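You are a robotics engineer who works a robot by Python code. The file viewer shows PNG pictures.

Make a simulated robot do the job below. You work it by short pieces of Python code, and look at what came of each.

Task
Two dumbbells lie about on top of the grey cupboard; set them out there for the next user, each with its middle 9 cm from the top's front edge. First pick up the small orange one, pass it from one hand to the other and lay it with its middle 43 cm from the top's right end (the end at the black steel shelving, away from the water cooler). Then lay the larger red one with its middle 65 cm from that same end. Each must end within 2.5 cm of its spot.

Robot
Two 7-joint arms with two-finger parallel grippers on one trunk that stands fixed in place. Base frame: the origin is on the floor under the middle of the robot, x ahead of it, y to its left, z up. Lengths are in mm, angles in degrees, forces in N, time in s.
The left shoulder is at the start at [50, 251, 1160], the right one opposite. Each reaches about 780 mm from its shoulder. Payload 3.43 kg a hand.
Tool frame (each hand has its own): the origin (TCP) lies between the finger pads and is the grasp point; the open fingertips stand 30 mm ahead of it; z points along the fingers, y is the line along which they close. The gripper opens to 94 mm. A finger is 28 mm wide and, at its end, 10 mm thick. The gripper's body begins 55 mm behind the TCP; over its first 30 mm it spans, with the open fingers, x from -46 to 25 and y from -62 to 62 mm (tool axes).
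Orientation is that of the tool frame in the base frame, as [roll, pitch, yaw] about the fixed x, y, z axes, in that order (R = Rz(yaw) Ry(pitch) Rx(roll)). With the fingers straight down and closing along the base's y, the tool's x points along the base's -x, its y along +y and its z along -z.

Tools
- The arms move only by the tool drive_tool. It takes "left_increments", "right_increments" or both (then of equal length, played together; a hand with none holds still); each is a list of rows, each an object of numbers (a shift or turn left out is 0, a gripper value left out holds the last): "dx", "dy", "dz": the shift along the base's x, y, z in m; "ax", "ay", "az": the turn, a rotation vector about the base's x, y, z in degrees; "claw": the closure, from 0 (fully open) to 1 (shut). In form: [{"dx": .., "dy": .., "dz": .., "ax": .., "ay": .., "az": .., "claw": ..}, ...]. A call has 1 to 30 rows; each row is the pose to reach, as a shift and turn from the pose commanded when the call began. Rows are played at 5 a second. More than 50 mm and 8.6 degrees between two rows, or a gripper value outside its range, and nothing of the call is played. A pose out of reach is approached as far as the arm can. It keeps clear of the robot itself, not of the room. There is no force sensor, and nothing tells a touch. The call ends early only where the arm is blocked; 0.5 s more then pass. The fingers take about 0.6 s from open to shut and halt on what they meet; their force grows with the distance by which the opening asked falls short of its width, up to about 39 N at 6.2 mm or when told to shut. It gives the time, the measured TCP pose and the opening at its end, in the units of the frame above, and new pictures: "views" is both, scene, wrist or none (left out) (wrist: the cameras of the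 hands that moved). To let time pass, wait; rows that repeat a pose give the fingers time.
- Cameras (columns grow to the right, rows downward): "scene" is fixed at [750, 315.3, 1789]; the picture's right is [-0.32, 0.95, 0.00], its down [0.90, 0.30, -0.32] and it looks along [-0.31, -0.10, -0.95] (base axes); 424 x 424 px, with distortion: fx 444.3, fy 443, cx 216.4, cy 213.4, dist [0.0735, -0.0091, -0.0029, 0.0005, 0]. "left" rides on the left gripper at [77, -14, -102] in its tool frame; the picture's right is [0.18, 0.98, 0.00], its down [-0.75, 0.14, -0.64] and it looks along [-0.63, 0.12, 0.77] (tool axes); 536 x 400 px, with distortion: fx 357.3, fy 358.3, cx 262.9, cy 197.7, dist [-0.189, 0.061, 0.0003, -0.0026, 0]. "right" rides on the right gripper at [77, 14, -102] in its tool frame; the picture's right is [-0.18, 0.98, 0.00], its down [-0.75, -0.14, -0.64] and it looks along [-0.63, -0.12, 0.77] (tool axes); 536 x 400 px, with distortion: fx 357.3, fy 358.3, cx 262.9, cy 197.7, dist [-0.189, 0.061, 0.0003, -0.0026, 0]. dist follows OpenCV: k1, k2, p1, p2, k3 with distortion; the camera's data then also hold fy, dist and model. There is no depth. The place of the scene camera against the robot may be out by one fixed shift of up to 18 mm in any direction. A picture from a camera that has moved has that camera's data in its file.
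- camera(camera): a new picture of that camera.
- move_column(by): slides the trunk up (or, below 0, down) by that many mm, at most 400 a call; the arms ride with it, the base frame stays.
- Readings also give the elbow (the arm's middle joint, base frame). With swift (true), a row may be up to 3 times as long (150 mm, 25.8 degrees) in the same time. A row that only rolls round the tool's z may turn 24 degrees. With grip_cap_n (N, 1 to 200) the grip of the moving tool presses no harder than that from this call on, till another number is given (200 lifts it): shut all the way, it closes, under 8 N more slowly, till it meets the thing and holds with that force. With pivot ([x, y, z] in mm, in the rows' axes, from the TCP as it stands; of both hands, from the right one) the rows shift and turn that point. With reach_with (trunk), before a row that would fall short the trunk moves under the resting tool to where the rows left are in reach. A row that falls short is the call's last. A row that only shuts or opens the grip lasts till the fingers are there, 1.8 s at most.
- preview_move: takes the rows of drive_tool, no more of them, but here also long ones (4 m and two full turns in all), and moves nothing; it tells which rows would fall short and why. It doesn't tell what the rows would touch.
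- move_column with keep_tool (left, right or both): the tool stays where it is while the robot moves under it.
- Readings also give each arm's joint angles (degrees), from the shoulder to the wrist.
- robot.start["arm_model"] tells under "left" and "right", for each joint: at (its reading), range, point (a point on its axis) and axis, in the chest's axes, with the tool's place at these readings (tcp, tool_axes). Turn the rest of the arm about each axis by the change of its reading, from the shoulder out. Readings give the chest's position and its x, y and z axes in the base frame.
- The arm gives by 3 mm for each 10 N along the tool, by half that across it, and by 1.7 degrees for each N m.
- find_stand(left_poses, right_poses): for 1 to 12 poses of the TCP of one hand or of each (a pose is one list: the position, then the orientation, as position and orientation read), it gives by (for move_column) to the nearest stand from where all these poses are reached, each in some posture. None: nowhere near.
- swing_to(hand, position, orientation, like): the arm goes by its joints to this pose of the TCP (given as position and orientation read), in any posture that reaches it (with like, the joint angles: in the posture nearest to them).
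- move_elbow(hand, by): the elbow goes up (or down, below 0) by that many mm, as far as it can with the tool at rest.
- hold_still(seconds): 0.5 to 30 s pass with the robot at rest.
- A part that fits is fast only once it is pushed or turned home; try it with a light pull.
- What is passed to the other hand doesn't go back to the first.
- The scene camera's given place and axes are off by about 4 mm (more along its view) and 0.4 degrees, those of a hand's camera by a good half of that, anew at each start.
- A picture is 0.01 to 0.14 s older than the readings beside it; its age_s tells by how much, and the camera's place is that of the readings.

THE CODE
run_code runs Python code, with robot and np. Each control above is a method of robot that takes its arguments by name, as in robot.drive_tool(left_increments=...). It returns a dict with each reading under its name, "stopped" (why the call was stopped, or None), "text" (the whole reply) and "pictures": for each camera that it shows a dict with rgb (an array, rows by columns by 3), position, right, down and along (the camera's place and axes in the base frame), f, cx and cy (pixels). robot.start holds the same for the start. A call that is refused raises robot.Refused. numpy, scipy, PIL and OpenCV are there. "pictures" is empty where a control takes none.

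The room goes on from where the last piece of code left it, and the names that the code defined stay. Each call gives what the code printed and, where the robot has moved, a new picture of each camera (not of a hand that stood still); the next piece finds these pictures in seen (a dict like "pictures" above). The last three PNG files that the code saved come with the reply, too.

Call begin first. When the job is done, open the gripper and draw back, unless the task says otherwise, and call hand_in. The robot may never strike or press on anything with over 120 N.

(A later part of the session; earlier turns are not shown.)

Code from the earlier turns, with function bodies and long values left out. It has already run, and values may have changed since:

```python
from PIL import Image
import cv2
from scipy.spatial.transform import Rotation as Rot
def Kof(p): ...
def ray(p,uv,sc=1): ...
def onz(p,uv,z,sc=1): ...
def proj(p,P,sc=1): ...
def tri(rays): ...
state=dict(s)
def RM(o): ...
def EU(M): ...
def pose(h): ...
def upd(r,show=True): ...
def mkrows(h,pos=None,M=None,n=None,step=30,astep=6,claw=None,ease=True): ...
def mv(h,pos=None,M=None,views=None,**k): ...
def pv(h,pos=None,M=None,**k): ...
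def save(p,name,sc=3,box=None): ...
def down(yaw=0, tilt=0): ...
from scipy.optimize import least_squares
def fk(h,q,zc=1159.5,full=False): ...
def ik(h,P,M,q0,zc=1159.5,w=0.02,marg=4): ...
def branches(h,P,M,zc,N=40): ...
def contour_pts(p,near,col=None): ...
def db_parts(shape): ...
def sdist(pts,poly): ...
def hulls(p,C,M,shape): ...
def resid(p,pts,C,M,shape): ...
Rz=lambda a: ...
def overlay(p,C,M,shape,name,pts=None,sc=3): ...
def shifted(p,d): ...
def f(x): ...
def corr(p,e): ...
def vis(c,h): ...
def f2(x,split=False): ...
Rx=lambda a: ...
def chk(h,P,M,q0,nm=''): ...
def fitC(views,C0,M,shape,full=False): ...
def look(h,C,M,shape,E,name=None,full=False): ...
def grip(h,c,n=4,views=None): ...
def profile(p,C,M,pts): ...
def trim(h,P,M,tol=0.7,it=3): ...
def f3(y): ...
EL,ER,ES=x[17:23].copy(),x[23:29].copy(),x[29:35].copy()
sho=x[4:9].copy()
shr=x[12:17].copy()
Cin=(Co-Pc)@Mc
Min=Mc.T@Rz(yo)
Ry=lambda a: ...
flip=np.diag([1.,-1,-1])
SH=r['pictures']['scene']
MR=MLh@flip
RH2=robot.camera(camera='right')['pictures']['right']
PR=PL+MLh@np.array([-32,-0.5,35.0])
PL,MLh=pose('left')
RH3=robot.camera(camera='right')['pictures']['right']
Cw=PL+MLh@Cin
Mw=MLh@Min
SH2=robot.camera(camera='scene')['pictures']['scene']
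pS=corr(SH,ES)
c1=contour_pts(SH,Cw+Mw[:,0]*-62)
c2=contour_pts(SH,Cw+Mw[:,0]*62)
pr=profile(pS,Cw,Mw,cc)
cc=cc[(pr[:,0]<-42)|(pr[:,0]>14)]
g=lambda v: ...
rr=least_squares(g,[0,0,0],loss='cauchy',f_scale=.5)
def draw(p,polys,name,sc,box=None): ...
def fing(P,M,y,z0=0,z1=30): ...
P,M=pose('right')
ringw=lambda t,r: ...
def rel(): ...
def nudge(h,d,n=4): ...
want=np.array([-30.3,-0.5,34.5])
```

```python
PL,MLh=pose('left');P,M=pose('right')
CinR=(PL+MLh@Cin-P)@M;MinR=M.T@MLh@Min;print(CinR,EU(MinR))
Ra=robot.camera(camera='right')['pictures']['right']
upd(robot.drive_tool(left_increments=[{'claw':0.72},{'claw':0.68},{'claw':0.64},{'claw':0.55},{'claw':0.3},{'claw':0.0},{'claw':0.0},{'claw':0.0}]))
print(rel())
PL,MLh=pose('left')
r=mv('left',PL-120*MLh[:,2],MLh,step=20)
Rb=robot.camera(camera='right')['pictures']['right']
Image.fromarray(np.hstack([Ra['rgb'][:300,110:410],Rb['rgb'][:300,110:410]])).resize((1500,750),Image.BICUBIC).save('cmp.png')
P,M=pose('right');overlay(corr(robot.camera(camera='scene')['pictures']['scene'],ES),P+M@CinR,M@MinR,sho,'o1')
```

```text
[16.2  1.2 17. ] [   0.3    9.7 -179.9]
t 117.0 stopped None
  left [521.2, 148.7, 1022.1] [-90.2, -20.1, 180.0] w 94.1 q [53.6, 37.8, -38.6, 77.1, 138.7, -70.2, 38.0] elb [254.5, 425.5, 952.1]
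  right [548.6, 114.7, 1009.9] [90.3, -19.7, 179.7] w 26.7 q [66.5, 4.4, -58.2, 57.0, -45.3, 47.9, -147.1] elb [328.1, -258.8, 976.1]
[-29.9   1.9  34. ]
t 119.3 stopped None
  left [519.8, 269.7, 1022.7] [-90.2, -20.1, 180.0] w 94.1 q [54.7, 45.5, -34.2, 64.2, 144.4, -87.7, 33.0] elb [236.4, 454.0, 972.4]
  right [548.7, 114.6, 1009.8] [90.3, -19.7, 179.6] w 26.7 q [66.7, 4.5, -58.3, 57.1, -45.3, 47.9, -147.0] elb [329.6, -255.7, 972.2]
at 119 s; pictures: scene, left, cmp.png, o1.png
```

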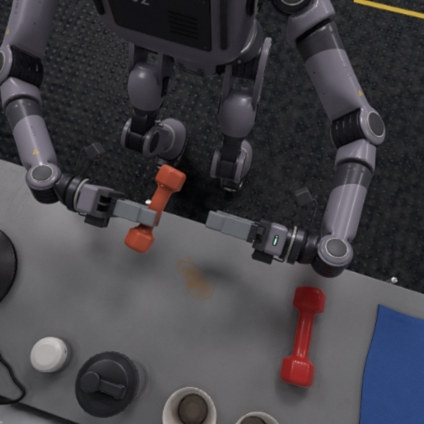

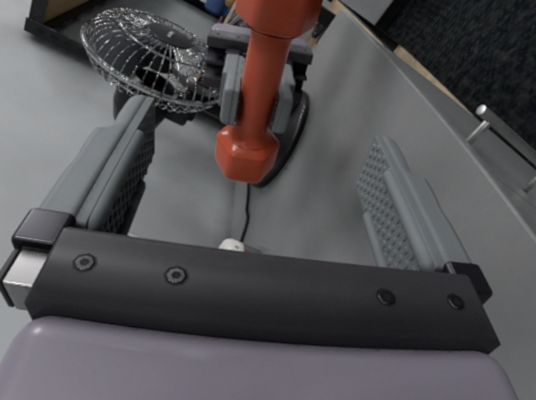

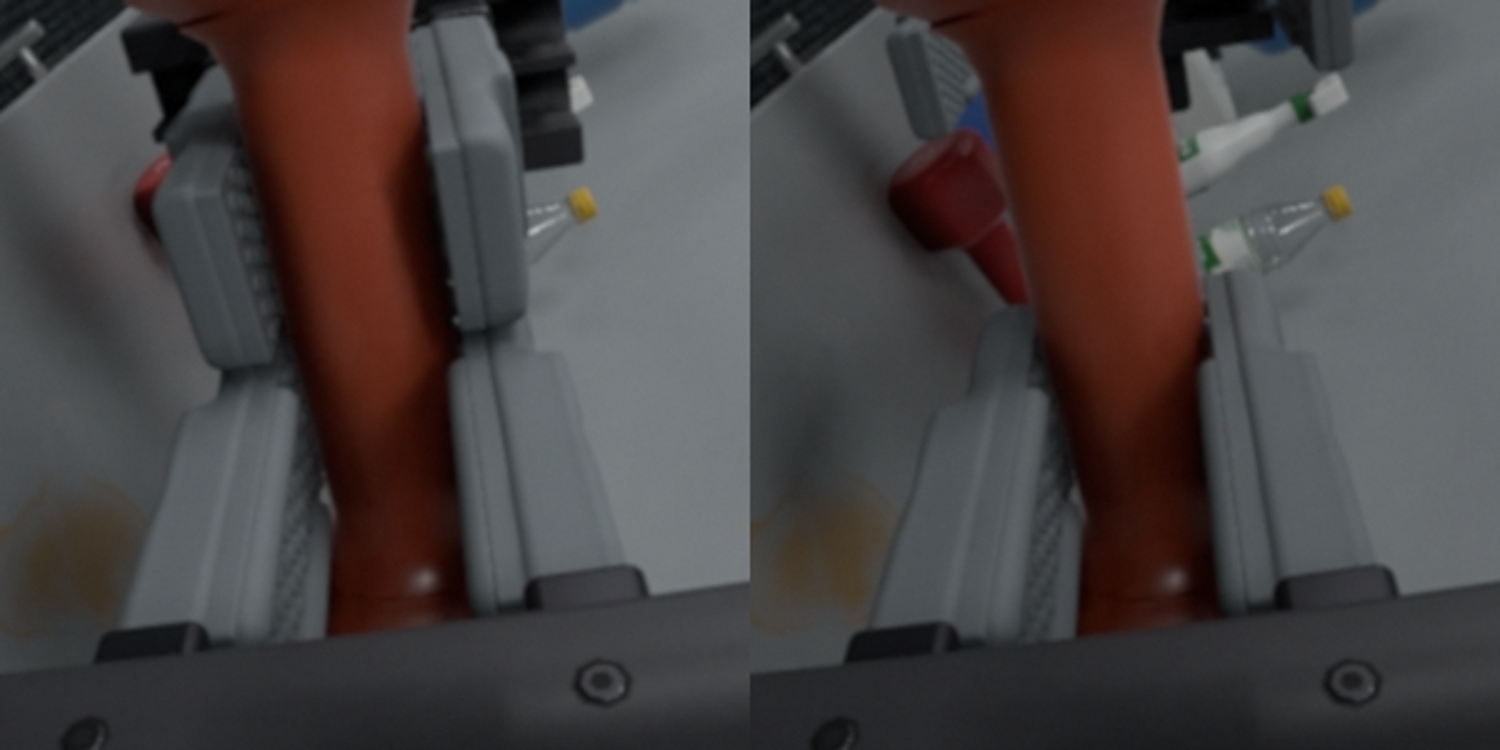

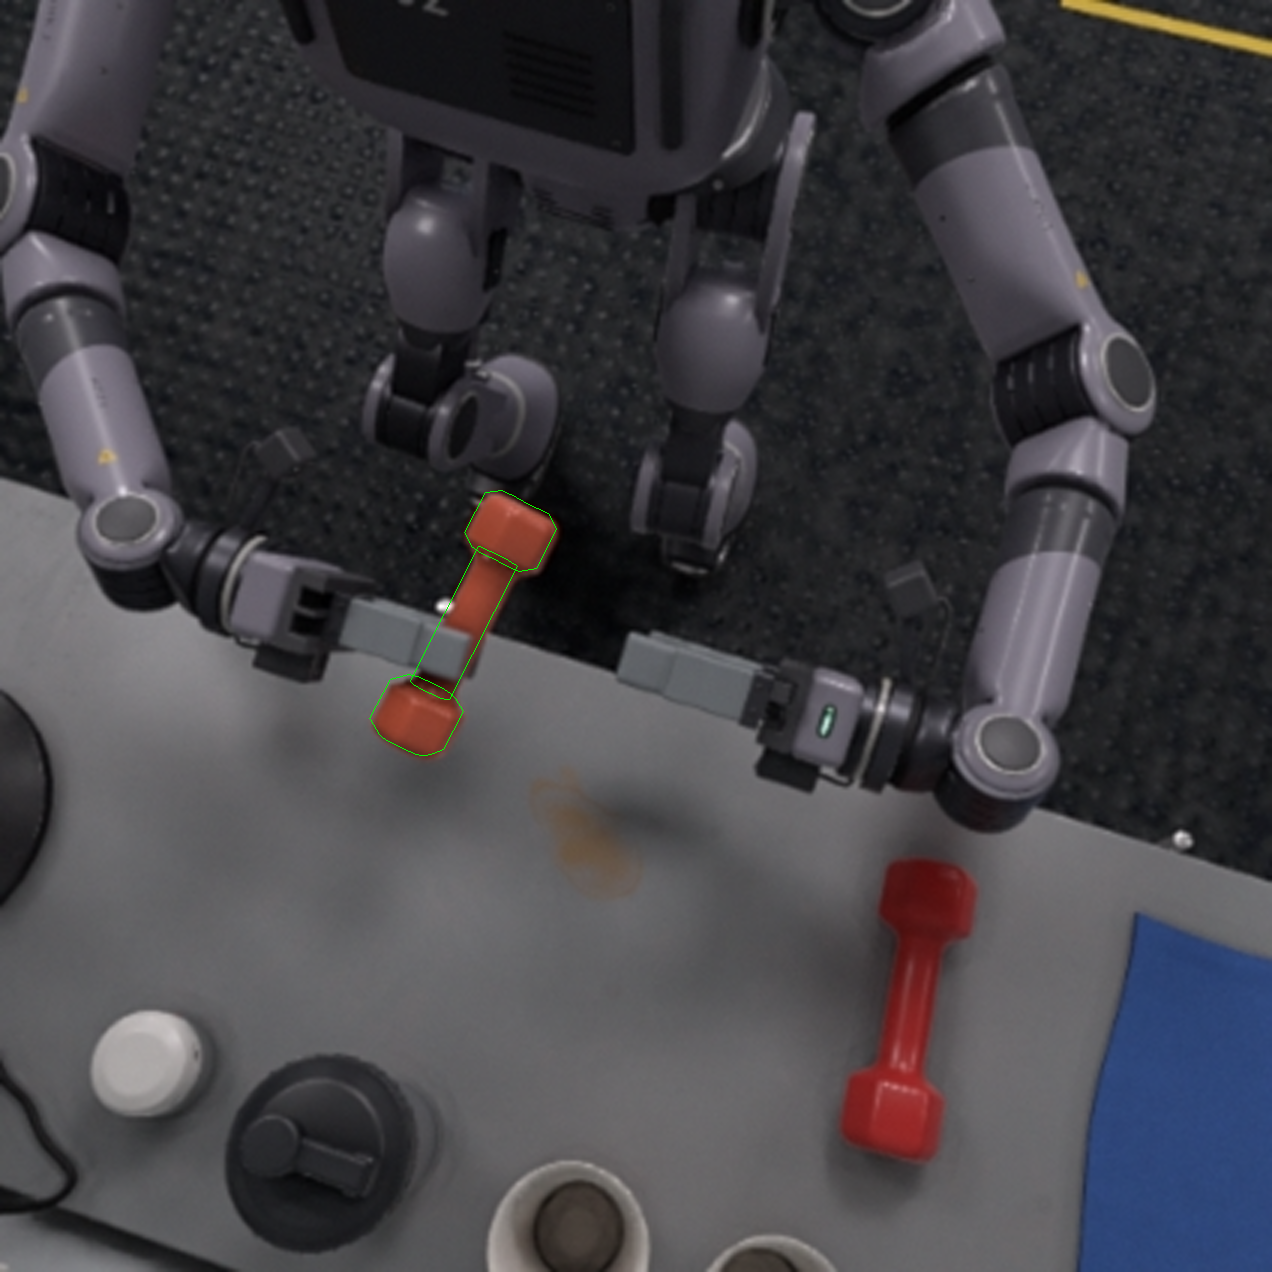

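```python
mv('left',[480,400,1030],down(5,10),astep=6)
XE,YE=488.5,-397.5
To=np.array([XE+90,YE+430,850+22.3]);Tr=np.array([XE+90,YE+650,850+27.4])
MP=down(-90,-9.7);print(EU(MP@MinR),(MP@MinR)[:,0])
CinR[1]=0
PP=To-MP@CinR;print(PP)
W1=(np.array([515,40,985.]),down(-35,-5));W2=(PP+[-15,0,60],MP)
zc=state['chest position'][2]
q=np.array(state['right_joint angles']);P0,M0=pose('right')
for P1,M1 in (W1,W2,(PP,MP)):
    rv=Rot.from_matrix(M1@M0.T).as_rotvec()
    for t in (0.25,0.5,0.75,1): q=chk('right',P0+(P1-P0)*t,Rot.from_rotvec(rv*t).as_matrix()@M0,q)
    P0,M0=P1,M1
pv('right',*W1,astep=4.5)
```

```text
t 124.6 stopped None
  left [481.0, 400.3, 1030.1] [-179.9, 9.9, -175.1] w 94.1 q [86.9, 60.7, -60.9, 89.8, 82.6, -108.1, 31.1] elb [209.3, 503.5, 1090.0]
  right [548.6, 114.4, 1009.9] [90.3, -19.7, 179.6] w 26.7 q [66.2, 4.4, -58.7, 56.6, -44.5, 47.9, -148.2] elb [326.6, -254.9, 977.4]
[-179.7   -0.   -90.1] [-0. -1.  0.]
[578.5  13.7 886.3]
 [  79.6   11.6  -74.6   65.5  -55.2   46.7 -121.4] 0.01 elb [ 341.9 -292.2 1041.8] wr [ 535.   -80.2 1075. ]
 [  92.3    9.9  -85.8   64.7  -61.8   57.5 -103.5] 0.01 elb [ 346.7 -283.  1103.3] wr [ 527.9  -59.8 1129. ]
 [100.7   2.2 -93.6  56.8 -64.2  73.9 -95.1] 0.01 elb [ 343.6 -242.8 1144.2] wr [ 526.1  -20.  1164.2]
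 [ 104.2  -10.  -100.5   41.7  -66.1   92.4  -94. ] 0.01 elb [ 332.1 -180.4 1157.7] wr [ 528.6   30.5 1174.3]
 [ 103.    -8.9 -101.4   40.7  -65.5   90.   -82.6] 0.0 elb [ 334.7 -186.  1151.8] wr [ 539.5   17.2 1164.2]
 [ 101.9   -7.8 -102.3   40.1  -65.    87.3  -71.1] 0.0 elb [ 337.1 -191.8 1146.4] wr [ 548.8    4.4 1154.1]
 [ 101.    -6.7 -103.4   39.6  -64.7   84.5  -59.3] 0.0 elb [ 339.2 -197.3 1141.3] wr [ 556.7   -7.5 1143.9]
 [ 100.    -5.8 -104.5   39.1  -64.5   81.6  -47.3] 0.0 elb [ 340.8 -202.1 1136.5] wr [ 563.5  -18.3 1133.6]
 [  98.3   -6.6 -105.1   37.2  -65.    80.6  -48.5] 0.0 elb [ 341.4 -198.  1127.3] wr [ 567.2  -18.3 1118.6]
 [  96.5   -7.6 -105.6   34.9  -65.4   79.7  -49.8] 0.0 elb [ 341.5 -193.  1117.7] wr [ 571.   -18.3 1103.6]
 [  94.5   -8.9 -106.    32.1  -65.8   78.9  -51.5] 0.0 elb [ 341.  -186.7 1107.7] wr [ 574.7  -18.3 1088.6]
 [  92.5  -10.5 -106.4   28.4  -66.1   78.4  -53.5] 0.0 elb [ 339.5 -178.6 1097. ] wr [ 578.5  -18.3 1073.6]
every row is in reach
at 125 s; pictures: scene, left
```

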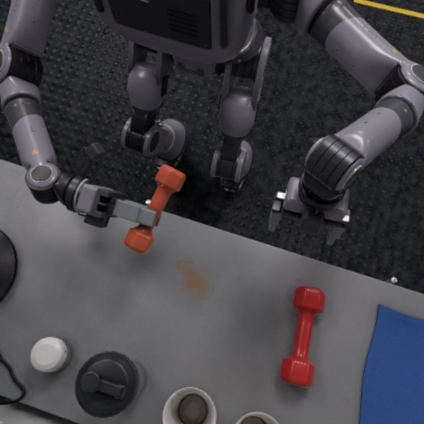

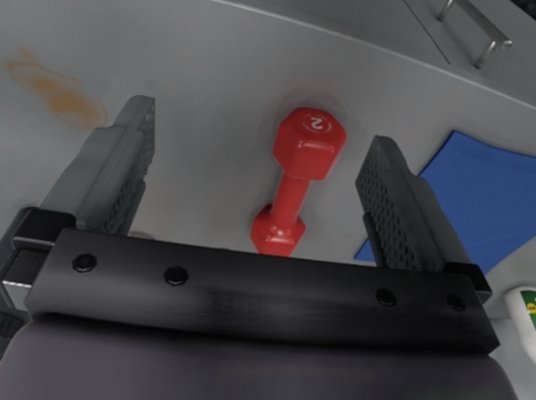

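```python
W1=(np.array([525,45,975.]),down(-42,-5))
mv('right',*W1,astep=4.8)
Rc=robot.camera(camera='right')['pictures']['right']
pv('right',*W2,astep=4)
mv('right',*W2,astep=4);upd(robot.hold_still(seconds=0.5),False)
Rd=robot.camera(camera='right')['pictures']['right']
Image.fromarray(np.hstack([p['rgb'][:300,110:410] for p in(Rb,Rc,Rd)])).resize((1800,600),Image.BICUBIC).save('cmp.png')
P,M=pose('right');overlay(corr(robot.camera(camera='scene')['pictures']['scene'],ES),P+M@CinR,M@MinR,sho,'o1')
```

```text
t 130.0 stopped None
  left [481.1, 400.4, 1029.9] [-179.9, 9.9, -175.1] w 94.1 q [86.9, 60.7, -60.9, 89.8, 82.6, -108.1, 31.1] elb [209.3, 503.5, 1090.0]
  right [525.2, 46.8, 973.8] [179.6, -5.1, 137.6] w 26.7 q [103.0, -12.8, -102.3, 36.1, -65.3, 91.2, -89.6] elb [328.7, -164.1, 1149.4]
every row is in reach
t 133.6 stopped None
  left [481.2, 400.4, 1029.8] [-179.9, 9.9, -175.1] w 94.1 q [87.3, 60.5, -60.8, 89.6, 82.7, -108.5, 31.0] elb [211.7, 501.2, 1088.6]
  right [564.1, 13.8, 945.9] [-179.9, -9.5, 90.1] w 26.7 q [101.6, -6.6, -108.3, 38.1, -60.3, 81.1, -48.7] elb [337.3, -198.8, 1138.5]
at 134 s; pictures: scene, right, cmp.png, o1.png
```

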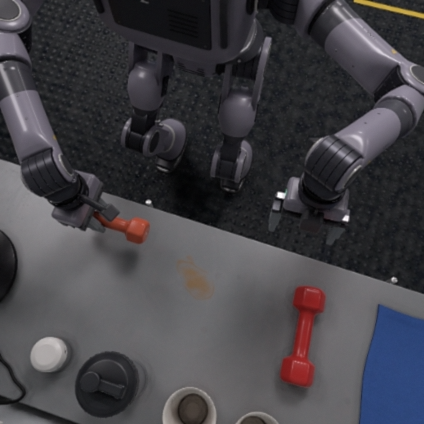

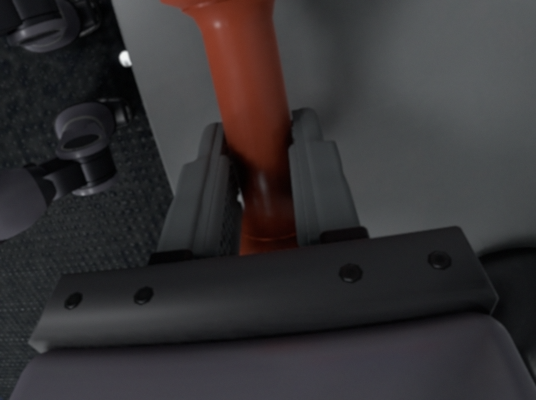

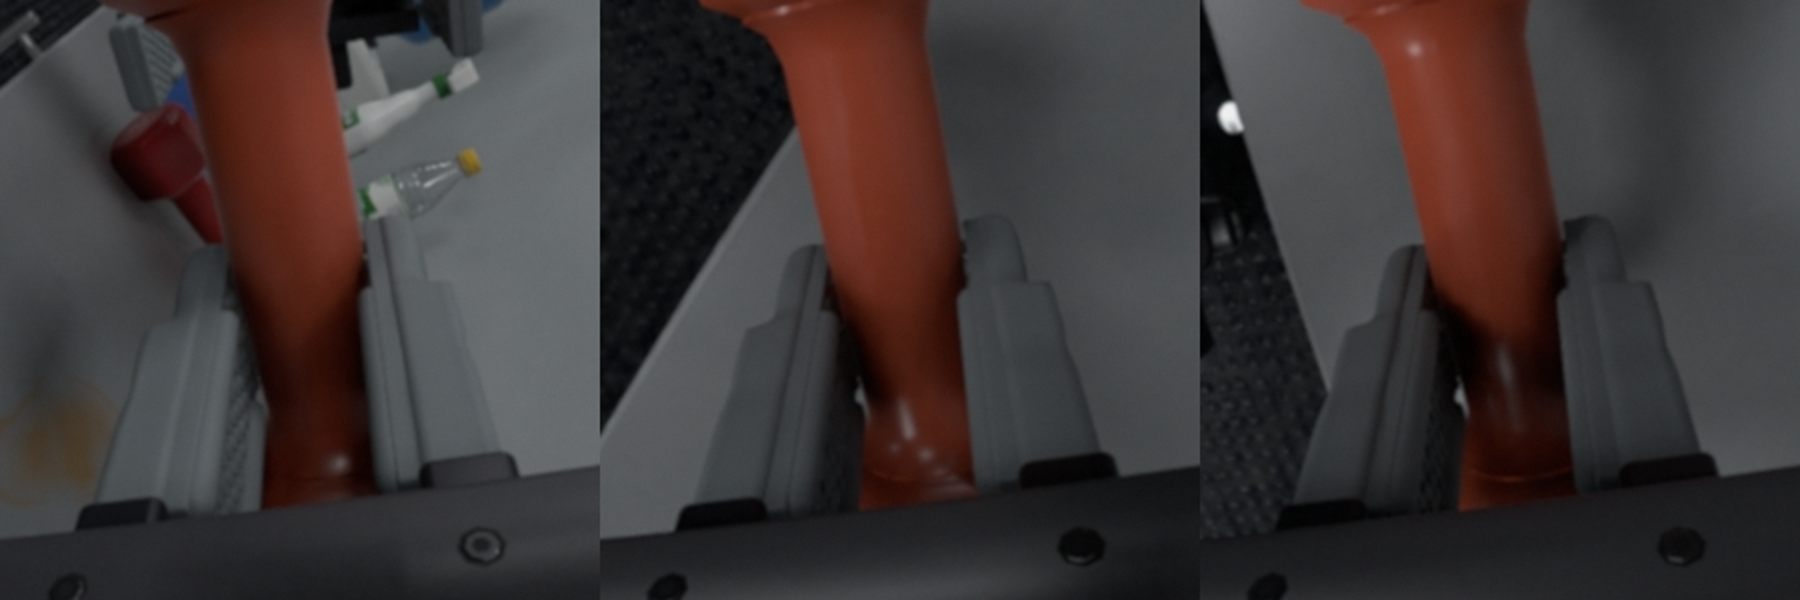

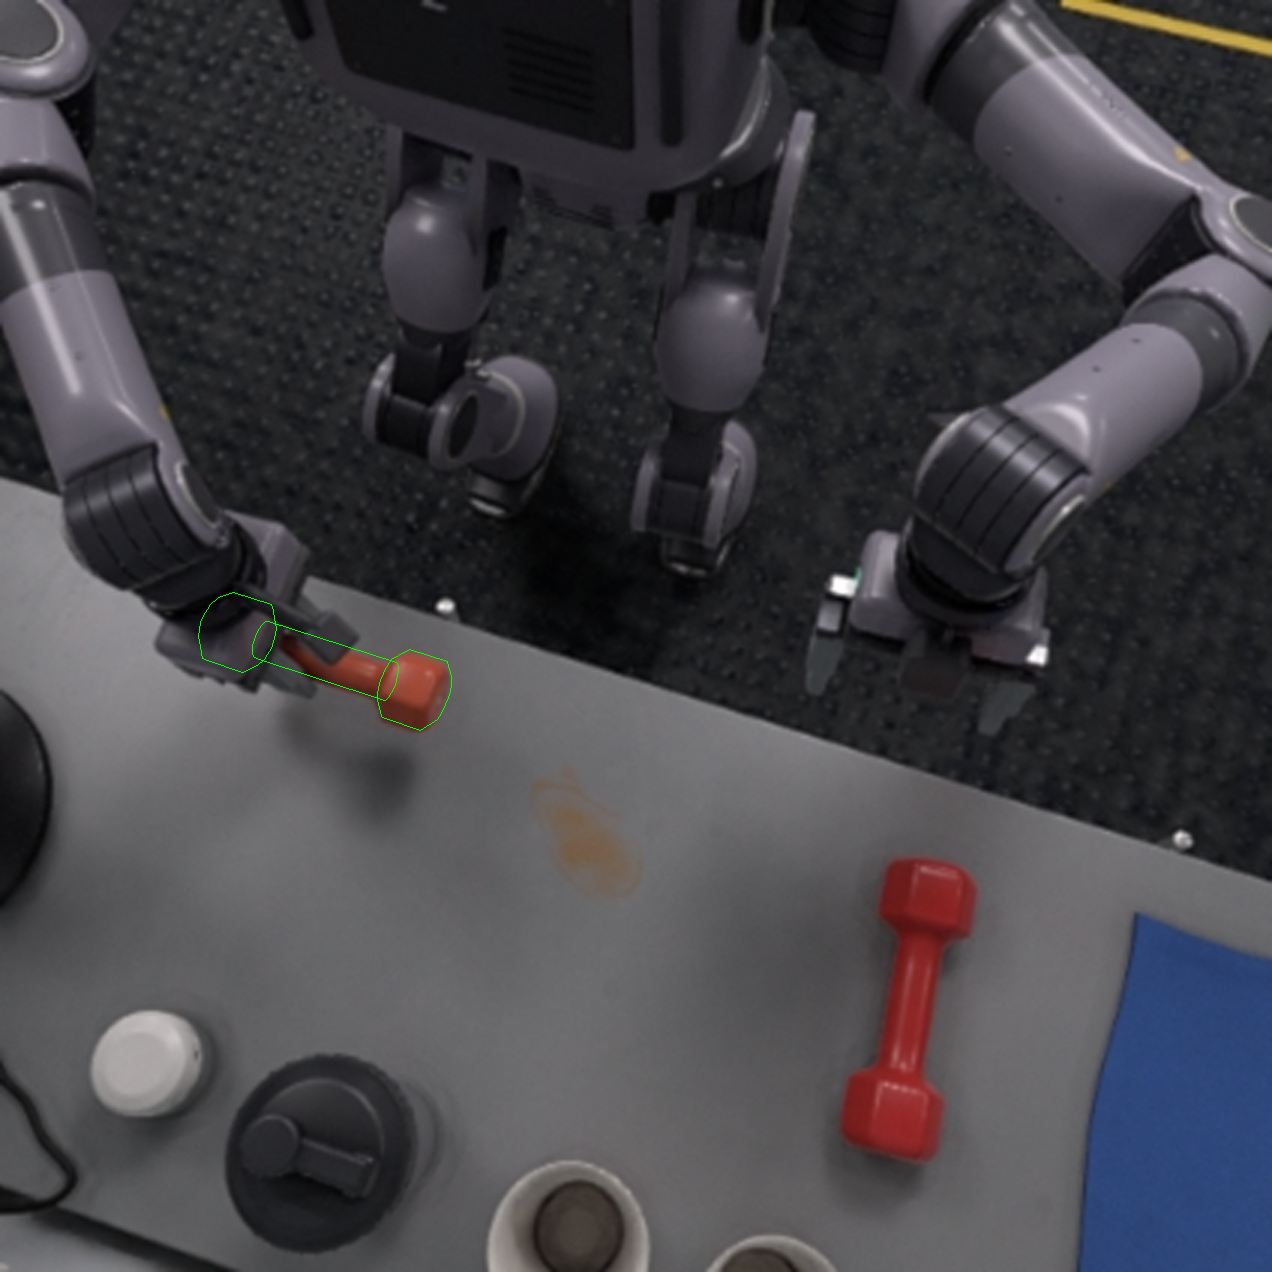

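```python
pv('right',PP,MP)
mv('right',PP+[0,0,8],MP,step=10)
for i in range(6):
    z0=pose('right')[0][2]
    nudge('right',[0,0,-2.2],3);P,M=pose('right');print(P,EU(M),state['right_grip_width'],round(P[2]-z0,1))
    if P[2]-z0>-0.8 and P[2]<889.5: break
    if P[2]<885:break
```

```text
every row is in reach
t 136.1 stopped None
  left [481.3, 400.3, 1029.8] [-179.9, 9.9, -175.1] w 94.1 q [87.3, 60.5, -60.8, 89.6, 82.7, -108.5, 31.0] elb [211.7, 501.2, 1088.6]
  right [577.7, 12.0, 893.6] [179.9, -9.7, 89.9] w 26.7 q [94.9, -9.8, -109.5, 30.2, -62.2, 78.0, -52.9] elb [339.6, -183.0, 1107.1]
[578.4  11.2 893.1] [179.8  -9.8  89.8] 26.7 -0.5
[578.8  12.3 891.6] [179.7  -9.7  89.8] 26.7 -1.5
[578.7  12.2 891.6] [179.8  -9.7  89.8] 26.7 0.0
[578.8  12.1 891.5] [180.   -9.6  89.8] 26.7 -0.1
[579.3  12.1 891.5] [180.   -9.6  89.8] 26.7 0.0
[579.3  12.1 891.5] [180.   -9.6  89.8] 26.7 0.0
at 142 s; pictures: scene, right
```

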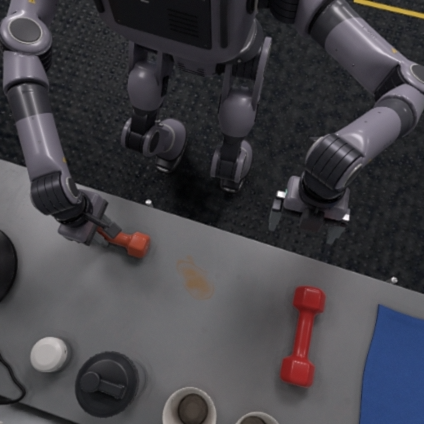

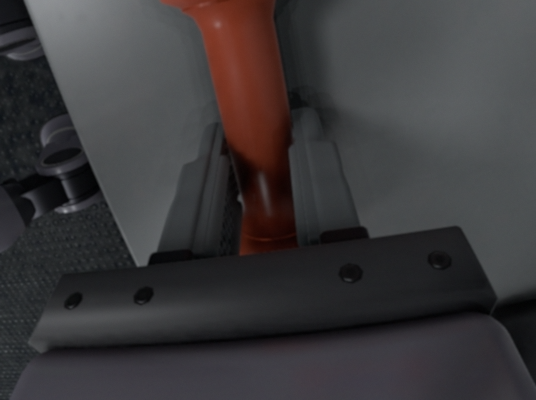

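```python
nudge('right',[0,0,7.5],3);print(pose('right')[0])
r=mv('left',[520,230,960],down(-70,15),views='both');LA=r['pictures']['left']
P,M=pose('right');overlay(corr(LA,EL),P+M@CinR,M@MinR,sho,'o1')
print(P+M@CinR)
```

```text
[579.3  12.5 891.5]
t 147.8 stopped None
  left [518.4, 230.6, 958.3] [-179.8, 14.7, 109.9] w 94.1 q [77.4, 41.8, -61.7, 86.1, 86.2, -96.0, -28.5] elb [276.7, 437.6, 1052.2]
  right [580.3, 11.1, 890.7] [179.8, -9.7, 89.7] w 26.7 q [93.3, -10.4, -109.7, 28.5, -62.8, 77.3, -53.8] elb [341.4, -178.2, 1106.5]
[580.5  29.9 876.7]
at 148 s; pictures: scene, left, o1.png
```

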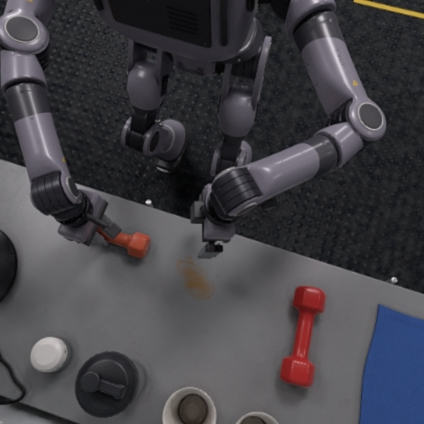

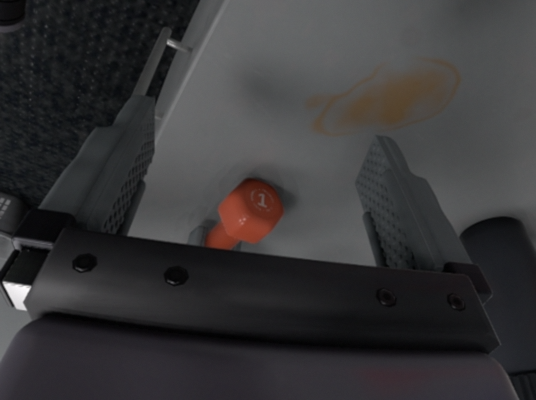

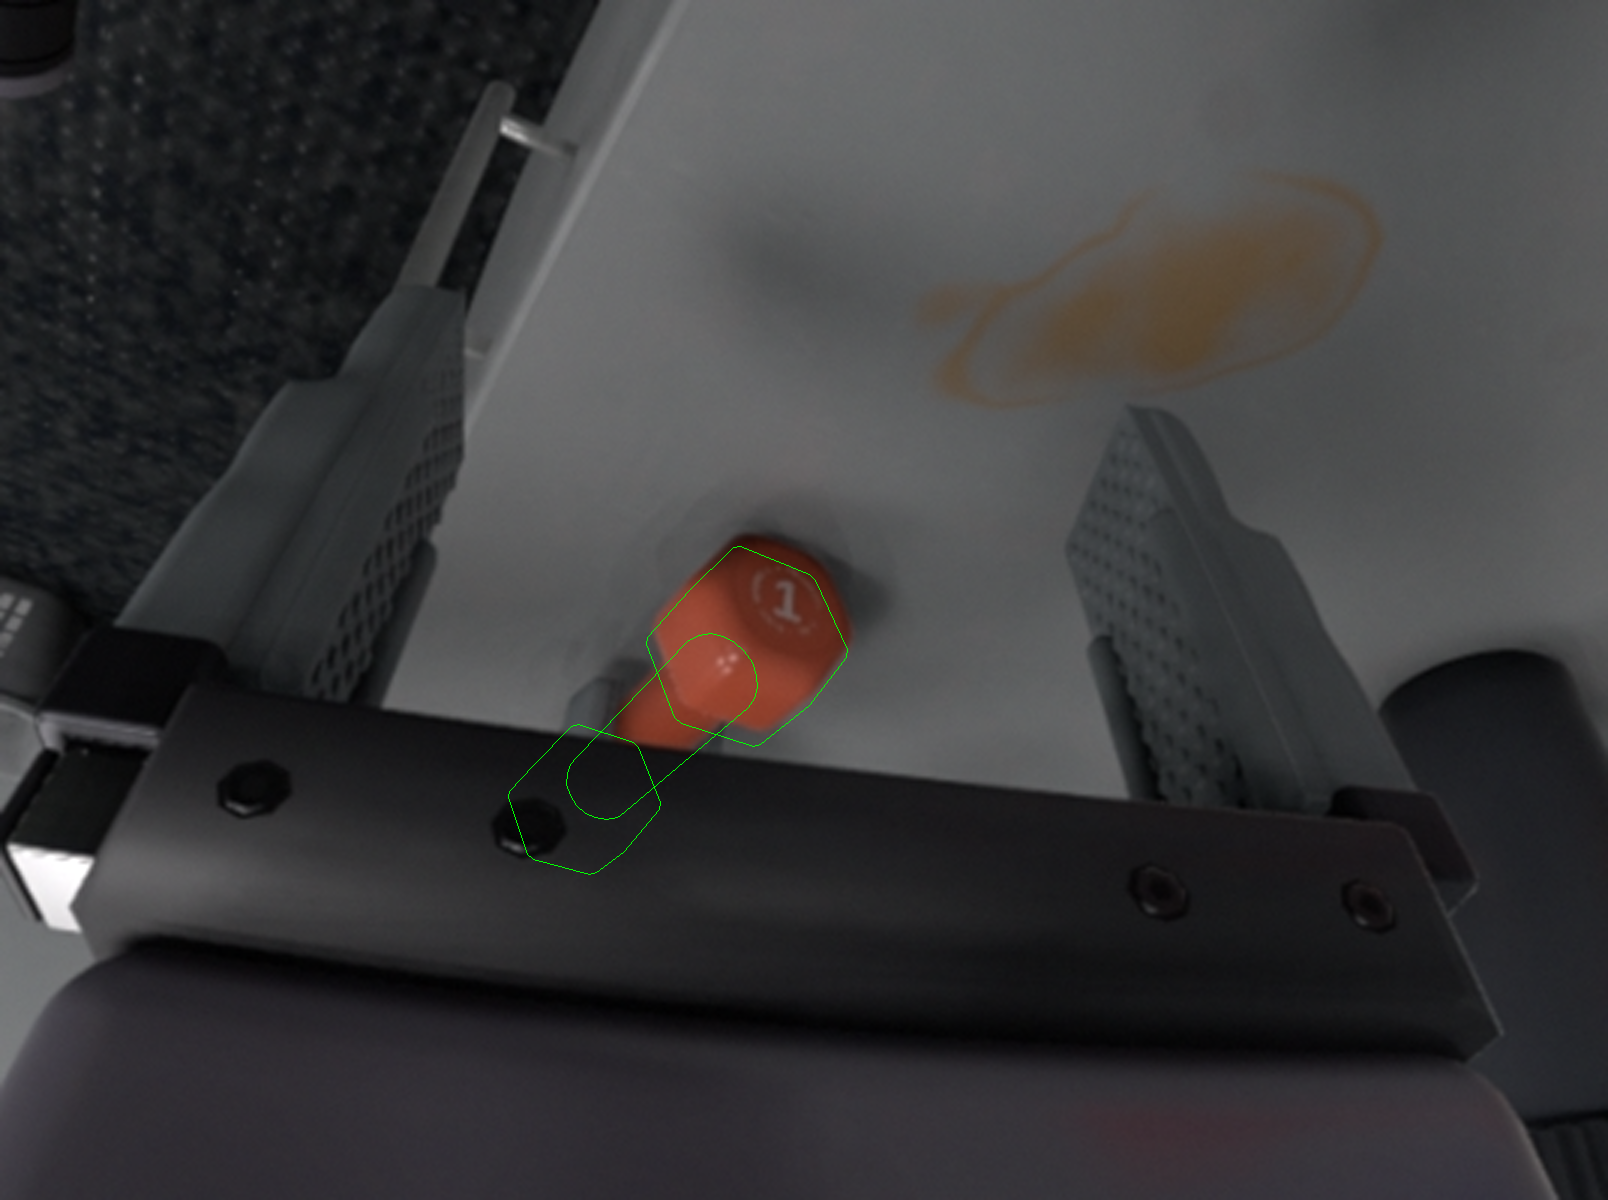

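```python
upd(robot.drive_tool(right_increments=[{'claw':0.72},{'claw':0.68},{'claw':0.64},{'claw':0.55},{'claw':0.4},{'claw':0.2},{'claw':0.0},{'claw':0.0}]))
P,M=pose('right')
mv('right',P-70*M[:,2]+[-8,0,0],M,step=15)
mv('left',[480,400,1030],down(5,10))
r=mv('right',[470,10,1000],down(0,15),views='both')
upd(robot.hold_still(seconds=0.5),False)
v=look('right',To,Rz(90),sho,ER,'o1')
SA=robot.camera(camera='scene')['pictures']['scene']
def scene_fix(p,C,M,shape):
    c=contour_pts(p,C);q=corr(p,ES)
    r=least_squares(lambda v:resid(q,c,np.r_[v[:2],C[2]],Rz(v[2])@M,shape),np.r_[C[:2],0],loss='cauchy',f_scale=1);return r.x,round(float(np.median(abs(r.fun))),2)
print('scene',scene_fix(SA,To,Rz(90),sho),'target',To)
Cr=np.array([649.3,471,877.4]);print('red',scene_fix(SA,Cr,Rz(4.9),shr))
```

```text
t 151.1 stopped None
  left [519.1, 229.9, 959.5] [-179.8, 14.8, 110.0] w 94.1 q [77.5, 41.9, -61.7, 86.2, 86.2, -96.0, -28.3] elb [279.2, 436.6, 1054.2]
  right [579.3, 12.5, 892.6] [179.9, -10.3, 89.6] w 93.7 q [93.4, -10.1, -109.4, 29.0, -62.5, 77.2, -53.7] elb [339.6, -181.0, 1109.2]
t 152.9 stopped None
  left [519.1, 229.9, 959.5] [-179.8, 14.8, 110.0] w 94.1 q [77.5, 41.9, -61.7, 86.2, 86.2, -96.0, -28.3] elb [279.2, 436.6, 1054.2]
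  right [573.0, 0.2, 960.8] [179.9, -10.3, 89.7] w 93.7 q [101.4, -5.1, -106.7, 37.1, -61.2, 82.0, -50.1] elb [340.1, -206.7, 1148.5]
t 157.2 stopped None
  left [479.4, 399.3, 1030.4] [179.8, 10.3, -175.2] w 94.1 q [82.4, 60.3, -55.6, 91.0, 80.0, -109.0, 31.0] elb [211.7, 501.5, 1084.9]
  right [573.1, 0.1, 960.6] [179.9, -10.3, 89.7] w 93.7 q [101.4, -5.1, -106.8, 37.1, -61.2, 82.0, -50.1] elb [340.1, -206.7, 1148.5]
t 161.9 stopped None
  left [479.4, 399.2, 1030.4] [179.9, 10.4, -175.1] w 94.1 q [83.5, 60.8, -57.5, 91.1, 80.8, -108.1, 31.1] elb [210.9, 505.8, 1089.0]
  right [467.6, 10.2, 1001.2] [-179.8, 15.0, -179.7] w 93.7 q [115.0, 5.5, -104.2, 84.5, -78.6, 78.1, -103.7] elb [321.3, -262.6, 1215.7]
seen [585.4  30.  868.5   0.3] 0.3 292
scene (array([581.6,  29.8,  -0. ]), 0.2) target [578.5  32.5 872.3]
red (array([649.3, 471. ,  -0. ]), 0.12)
at 162 s; pictures: scene, right, left, o1.png
```

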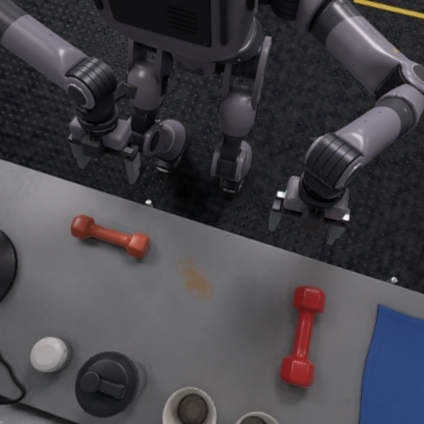

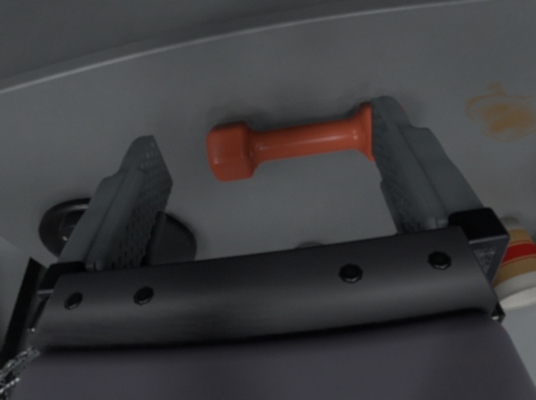

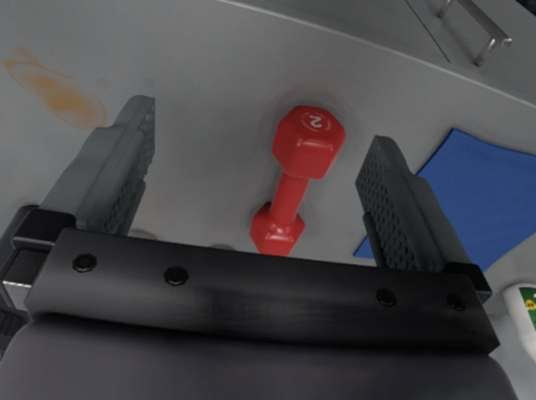

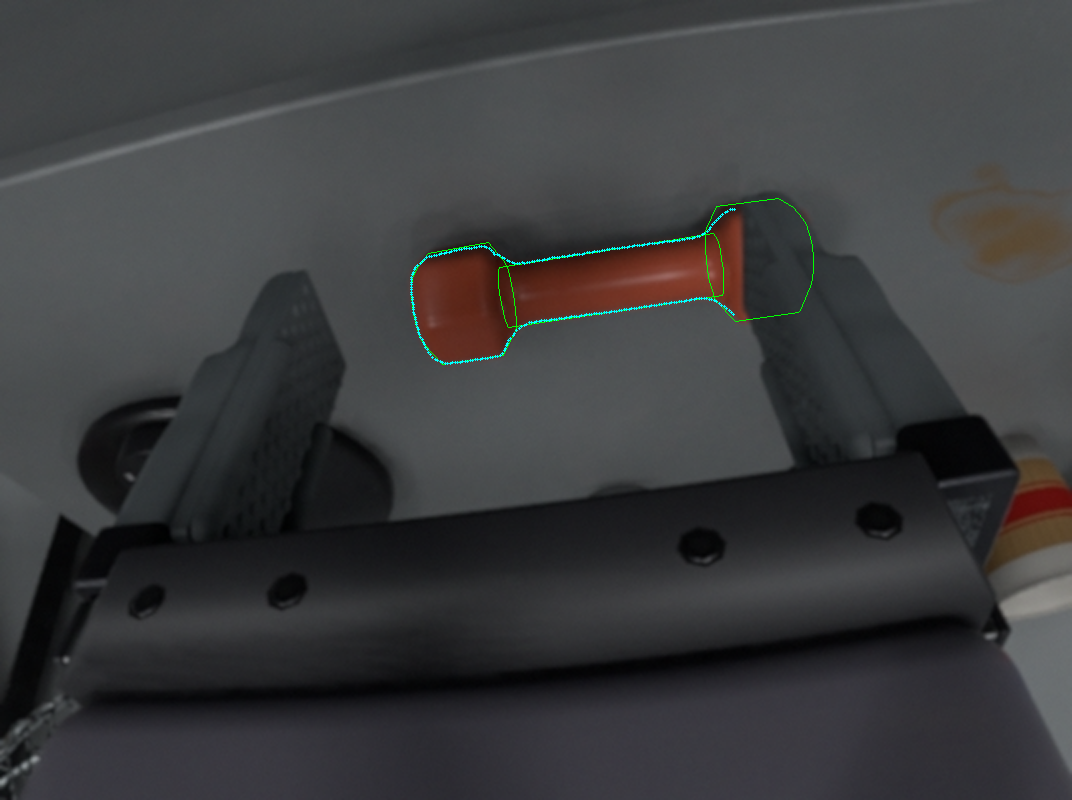

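```python
mv('right',[410,-170,1020],down(0,10))
yr=4.9;MRd=down(yr,19);Pg=Cr-16*MRd[:,2];print(Pg)
pv('left',Pg-100*MRd[:,2],MRd)
mv('left',Pg-100*MRd[:,2],MRd);upd(robot.hold_still(seconds=0.5),False)
v=look('left',Cr,Rz(yr),shr,EL)
pv('left',Pg,MRd)
mv('left',Pg-60*MRd[:,2],MRd,step=15);upd(robot.hold_still(seconds=1.5),False)
v=look('left',Cr,Rz(yr),shr,EL,'o1')
```

```text
t 164.6 stopped None
  left [479.5, 399.4, 1030.0] [179.8, 10.3, -175.1] w 94.1 q [83.6, 60.7, -57.5, 91.0, 80.8, -108.2, 31.1] elb [211.6, 500.5, 1090.5]
  right [409.7, -169.5, 1019.8] [179.6, 10.3, -179.9] w 93.7 q [122.2, 41.1, -105.7, 113.6, -75.2, 82.3, -110.8] elb [254.7, -432.0, 1214.6]
[644.1 470.6 892.5]
every row is in reach
t 166.8 stopped None
  left [611.1, 467.5, 986.1] [179.8, 19.0, -174.9] w 94.1 q [85.0, 44.5, -59.6, 49.7, 67.0, -88.9, 5.7] elb [274.2, 448.3, 1084.7]
  right [409.2, -169.4, 1019.3] [179.7, 10.3, -179.9] w 93.7 q [122.1, 41.0, -105.7, 113.7, -75.2, 82.4, -110.6] elb [255.1, -431.5, 1218.3]
seen [650.7 471.2 877.5  -0.1] 0.49 337
every row is in reach
t 168.6 stopped None
  left [627.2, 470.2, 951.1] [180.0, 18.8, -175.3] w 94.1 q [82.4, 41.6, -59.5, 43.6, 66.3, -84.0, 2.6] elb [280.7, 436.1, 1072.4]
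  right [410.4, -170.2, 1019.8] [179.7, 10.3, -179.9] w 93.7 q [122.1, 41.0, -105.7, 113.7, -75.2, 82.4, -110.6] elb [255.1, -431.5, 1218.3]
seen [648.9 473.2 876.9  -0. ] 0.55 398
at 170 s; pictures: scene, right, left, o1.png
```

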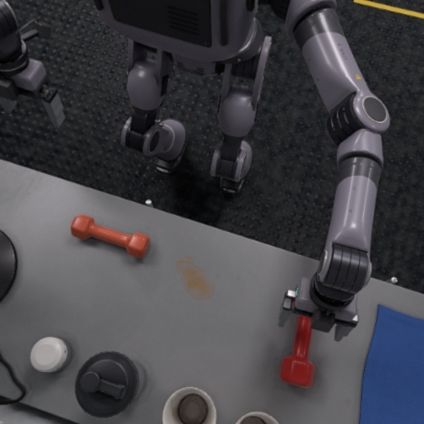

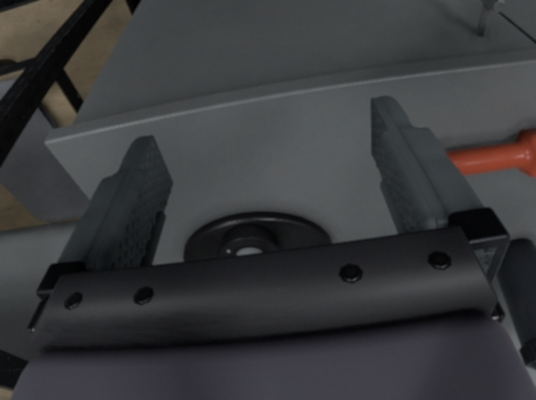

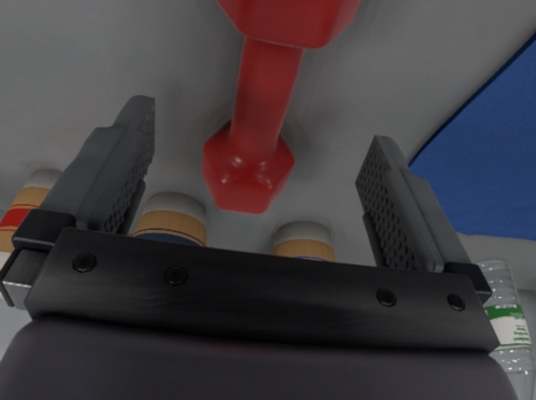

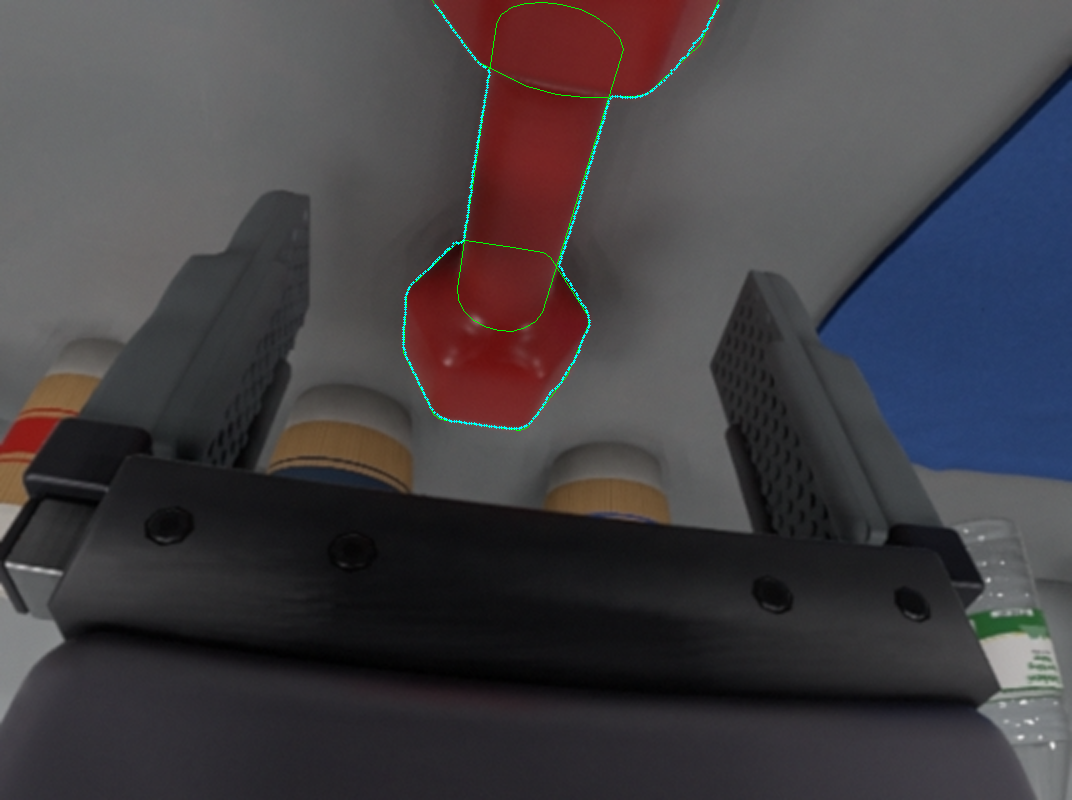

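```python
Cr=np.array([649.5,472,877.4]);Pg=Cr-15.5*MRd[:,2]
mv('left',Pg,MRd,step=12);upd(robot.hold_still(seconds=0.6),False)
v=look('left',Cr,Rz(yr),shr,EL,'o1');P,M=pose('left');ct=(v[:3]-P)@M;print('in tool',ct,(Cr-P)@M)
if abs(ct[0])<4 and abs(ct[1])<4:
    for c in (0.4,0.6,0.66,1.0,1.0):
        upd(robot.drive_tool(left_increments=[{'claw':c}]*2),False);print(c,state['left_position'],state['left_grip_width'])
    Pc,Mc=pose('left');Lg=robot.camera(camera='left')['pictures']['left']
```

```text
t 172.2 stopped None
  left [642.9, 471.8, 893.5] [179.9, 18.8, -175.3] w 94.1 q [78.8, 36.0, -59.0, 32.3, 65.3, -76.0, -2.7] elb [297.0, 411.2, 1056.3]
  right [410.3, -170.2, 1019.9] [179.7, 10.3, -179.9] w 93.7 q [122.1, 41.0, -105.7, 113.7, -75.2, 82.4, -110.6] elb [255.1, -431.5, 1218.3]
seen [649.  471.5 877.9   0. ] 0.82 459
in tool [-0.8 -0.8 16.6] [-1.2 -0.3 17.3]
0.4 [642.9, 471.9, 893.5] 56.1
0.6 [642.9, 471.8, 893.5] 38.0
0.66 [642.9, 471.6, 893.5] 31.9
1.0 [642.9, 471.3, 893.3] 29.4
1.0 [642.9, 471.3, 893.3] 29.4
at 177 s; pictures: scene, left, o1.png
```

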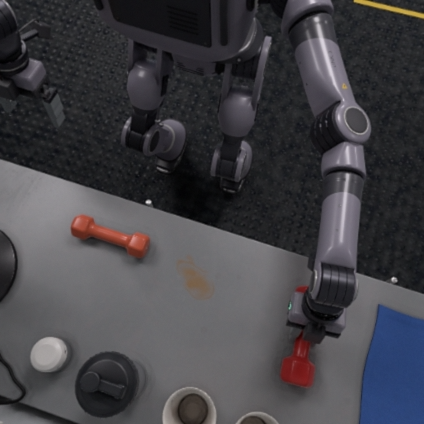

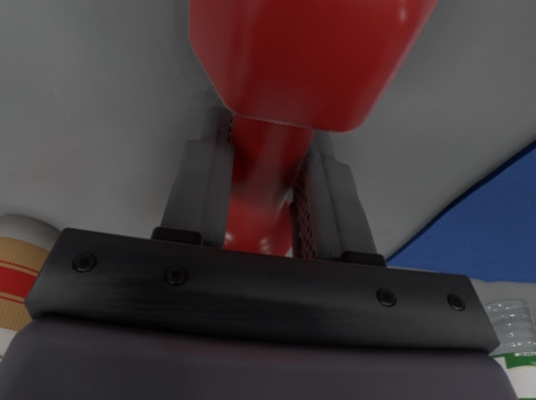

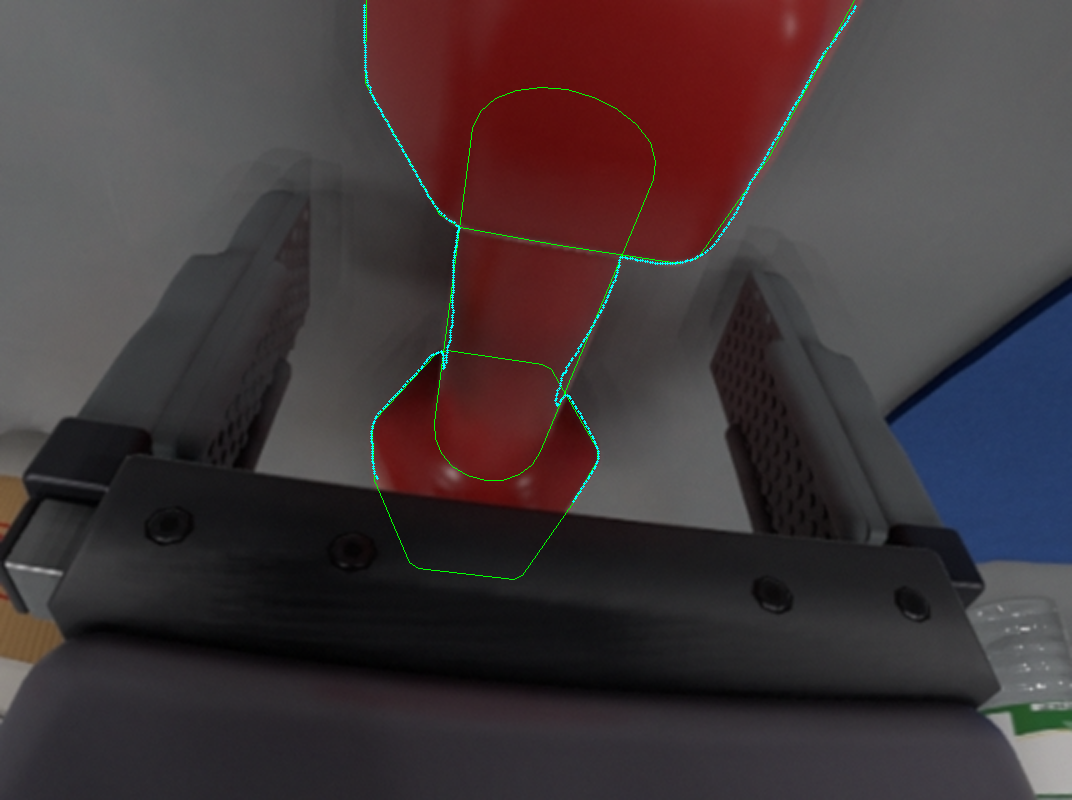

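```python
Cin=(np.array([649.5,471.7,877.4])-Pc)@Mc;Cin[1]=0;Min=Mc.T@Rz(yr);print(Cin)
mv('left',Pc+[-4,0,27],Mc,step=6);upd(robot.hold_still(seconds=1.5),False)
Lh=robot.camera(camera='left')['pictures']['left']
Image.fromarray(np.hstack([Lg['rgb'][:300,140:440],Lh['rgb'][:300,140:440]])).resize((1500,750),Image.BICUBIC).save('cmp.png')
print(state['left_position'],state['left_orientation'],state['left_grip_width'])
```

```text
[-1.1  0.  17.2]
t 179.5 stopped None
  left [639.2, 472.1, 919.9] [180.0, 18.6, -175.0] w 29.4 q [80.6, 38.0, -58.4, 36.7, 64.7, -80.4, -0.3] elb [295.7, 419.3, 1066.1]
  right [410.9, -168.4, 1018.8] [179.8, 10.0, 180.0] w 93.7 q [122.1, 41.0, -105.7, 113.6, -75.2, 82.4, -110.7] elb [255.1, -431.5, 1218.3]
[639.3, 472.0, 919.7] [180.0, 18.6, -175.0] 29.4
at 181 s; pictures: scene, left, cmp.png
```

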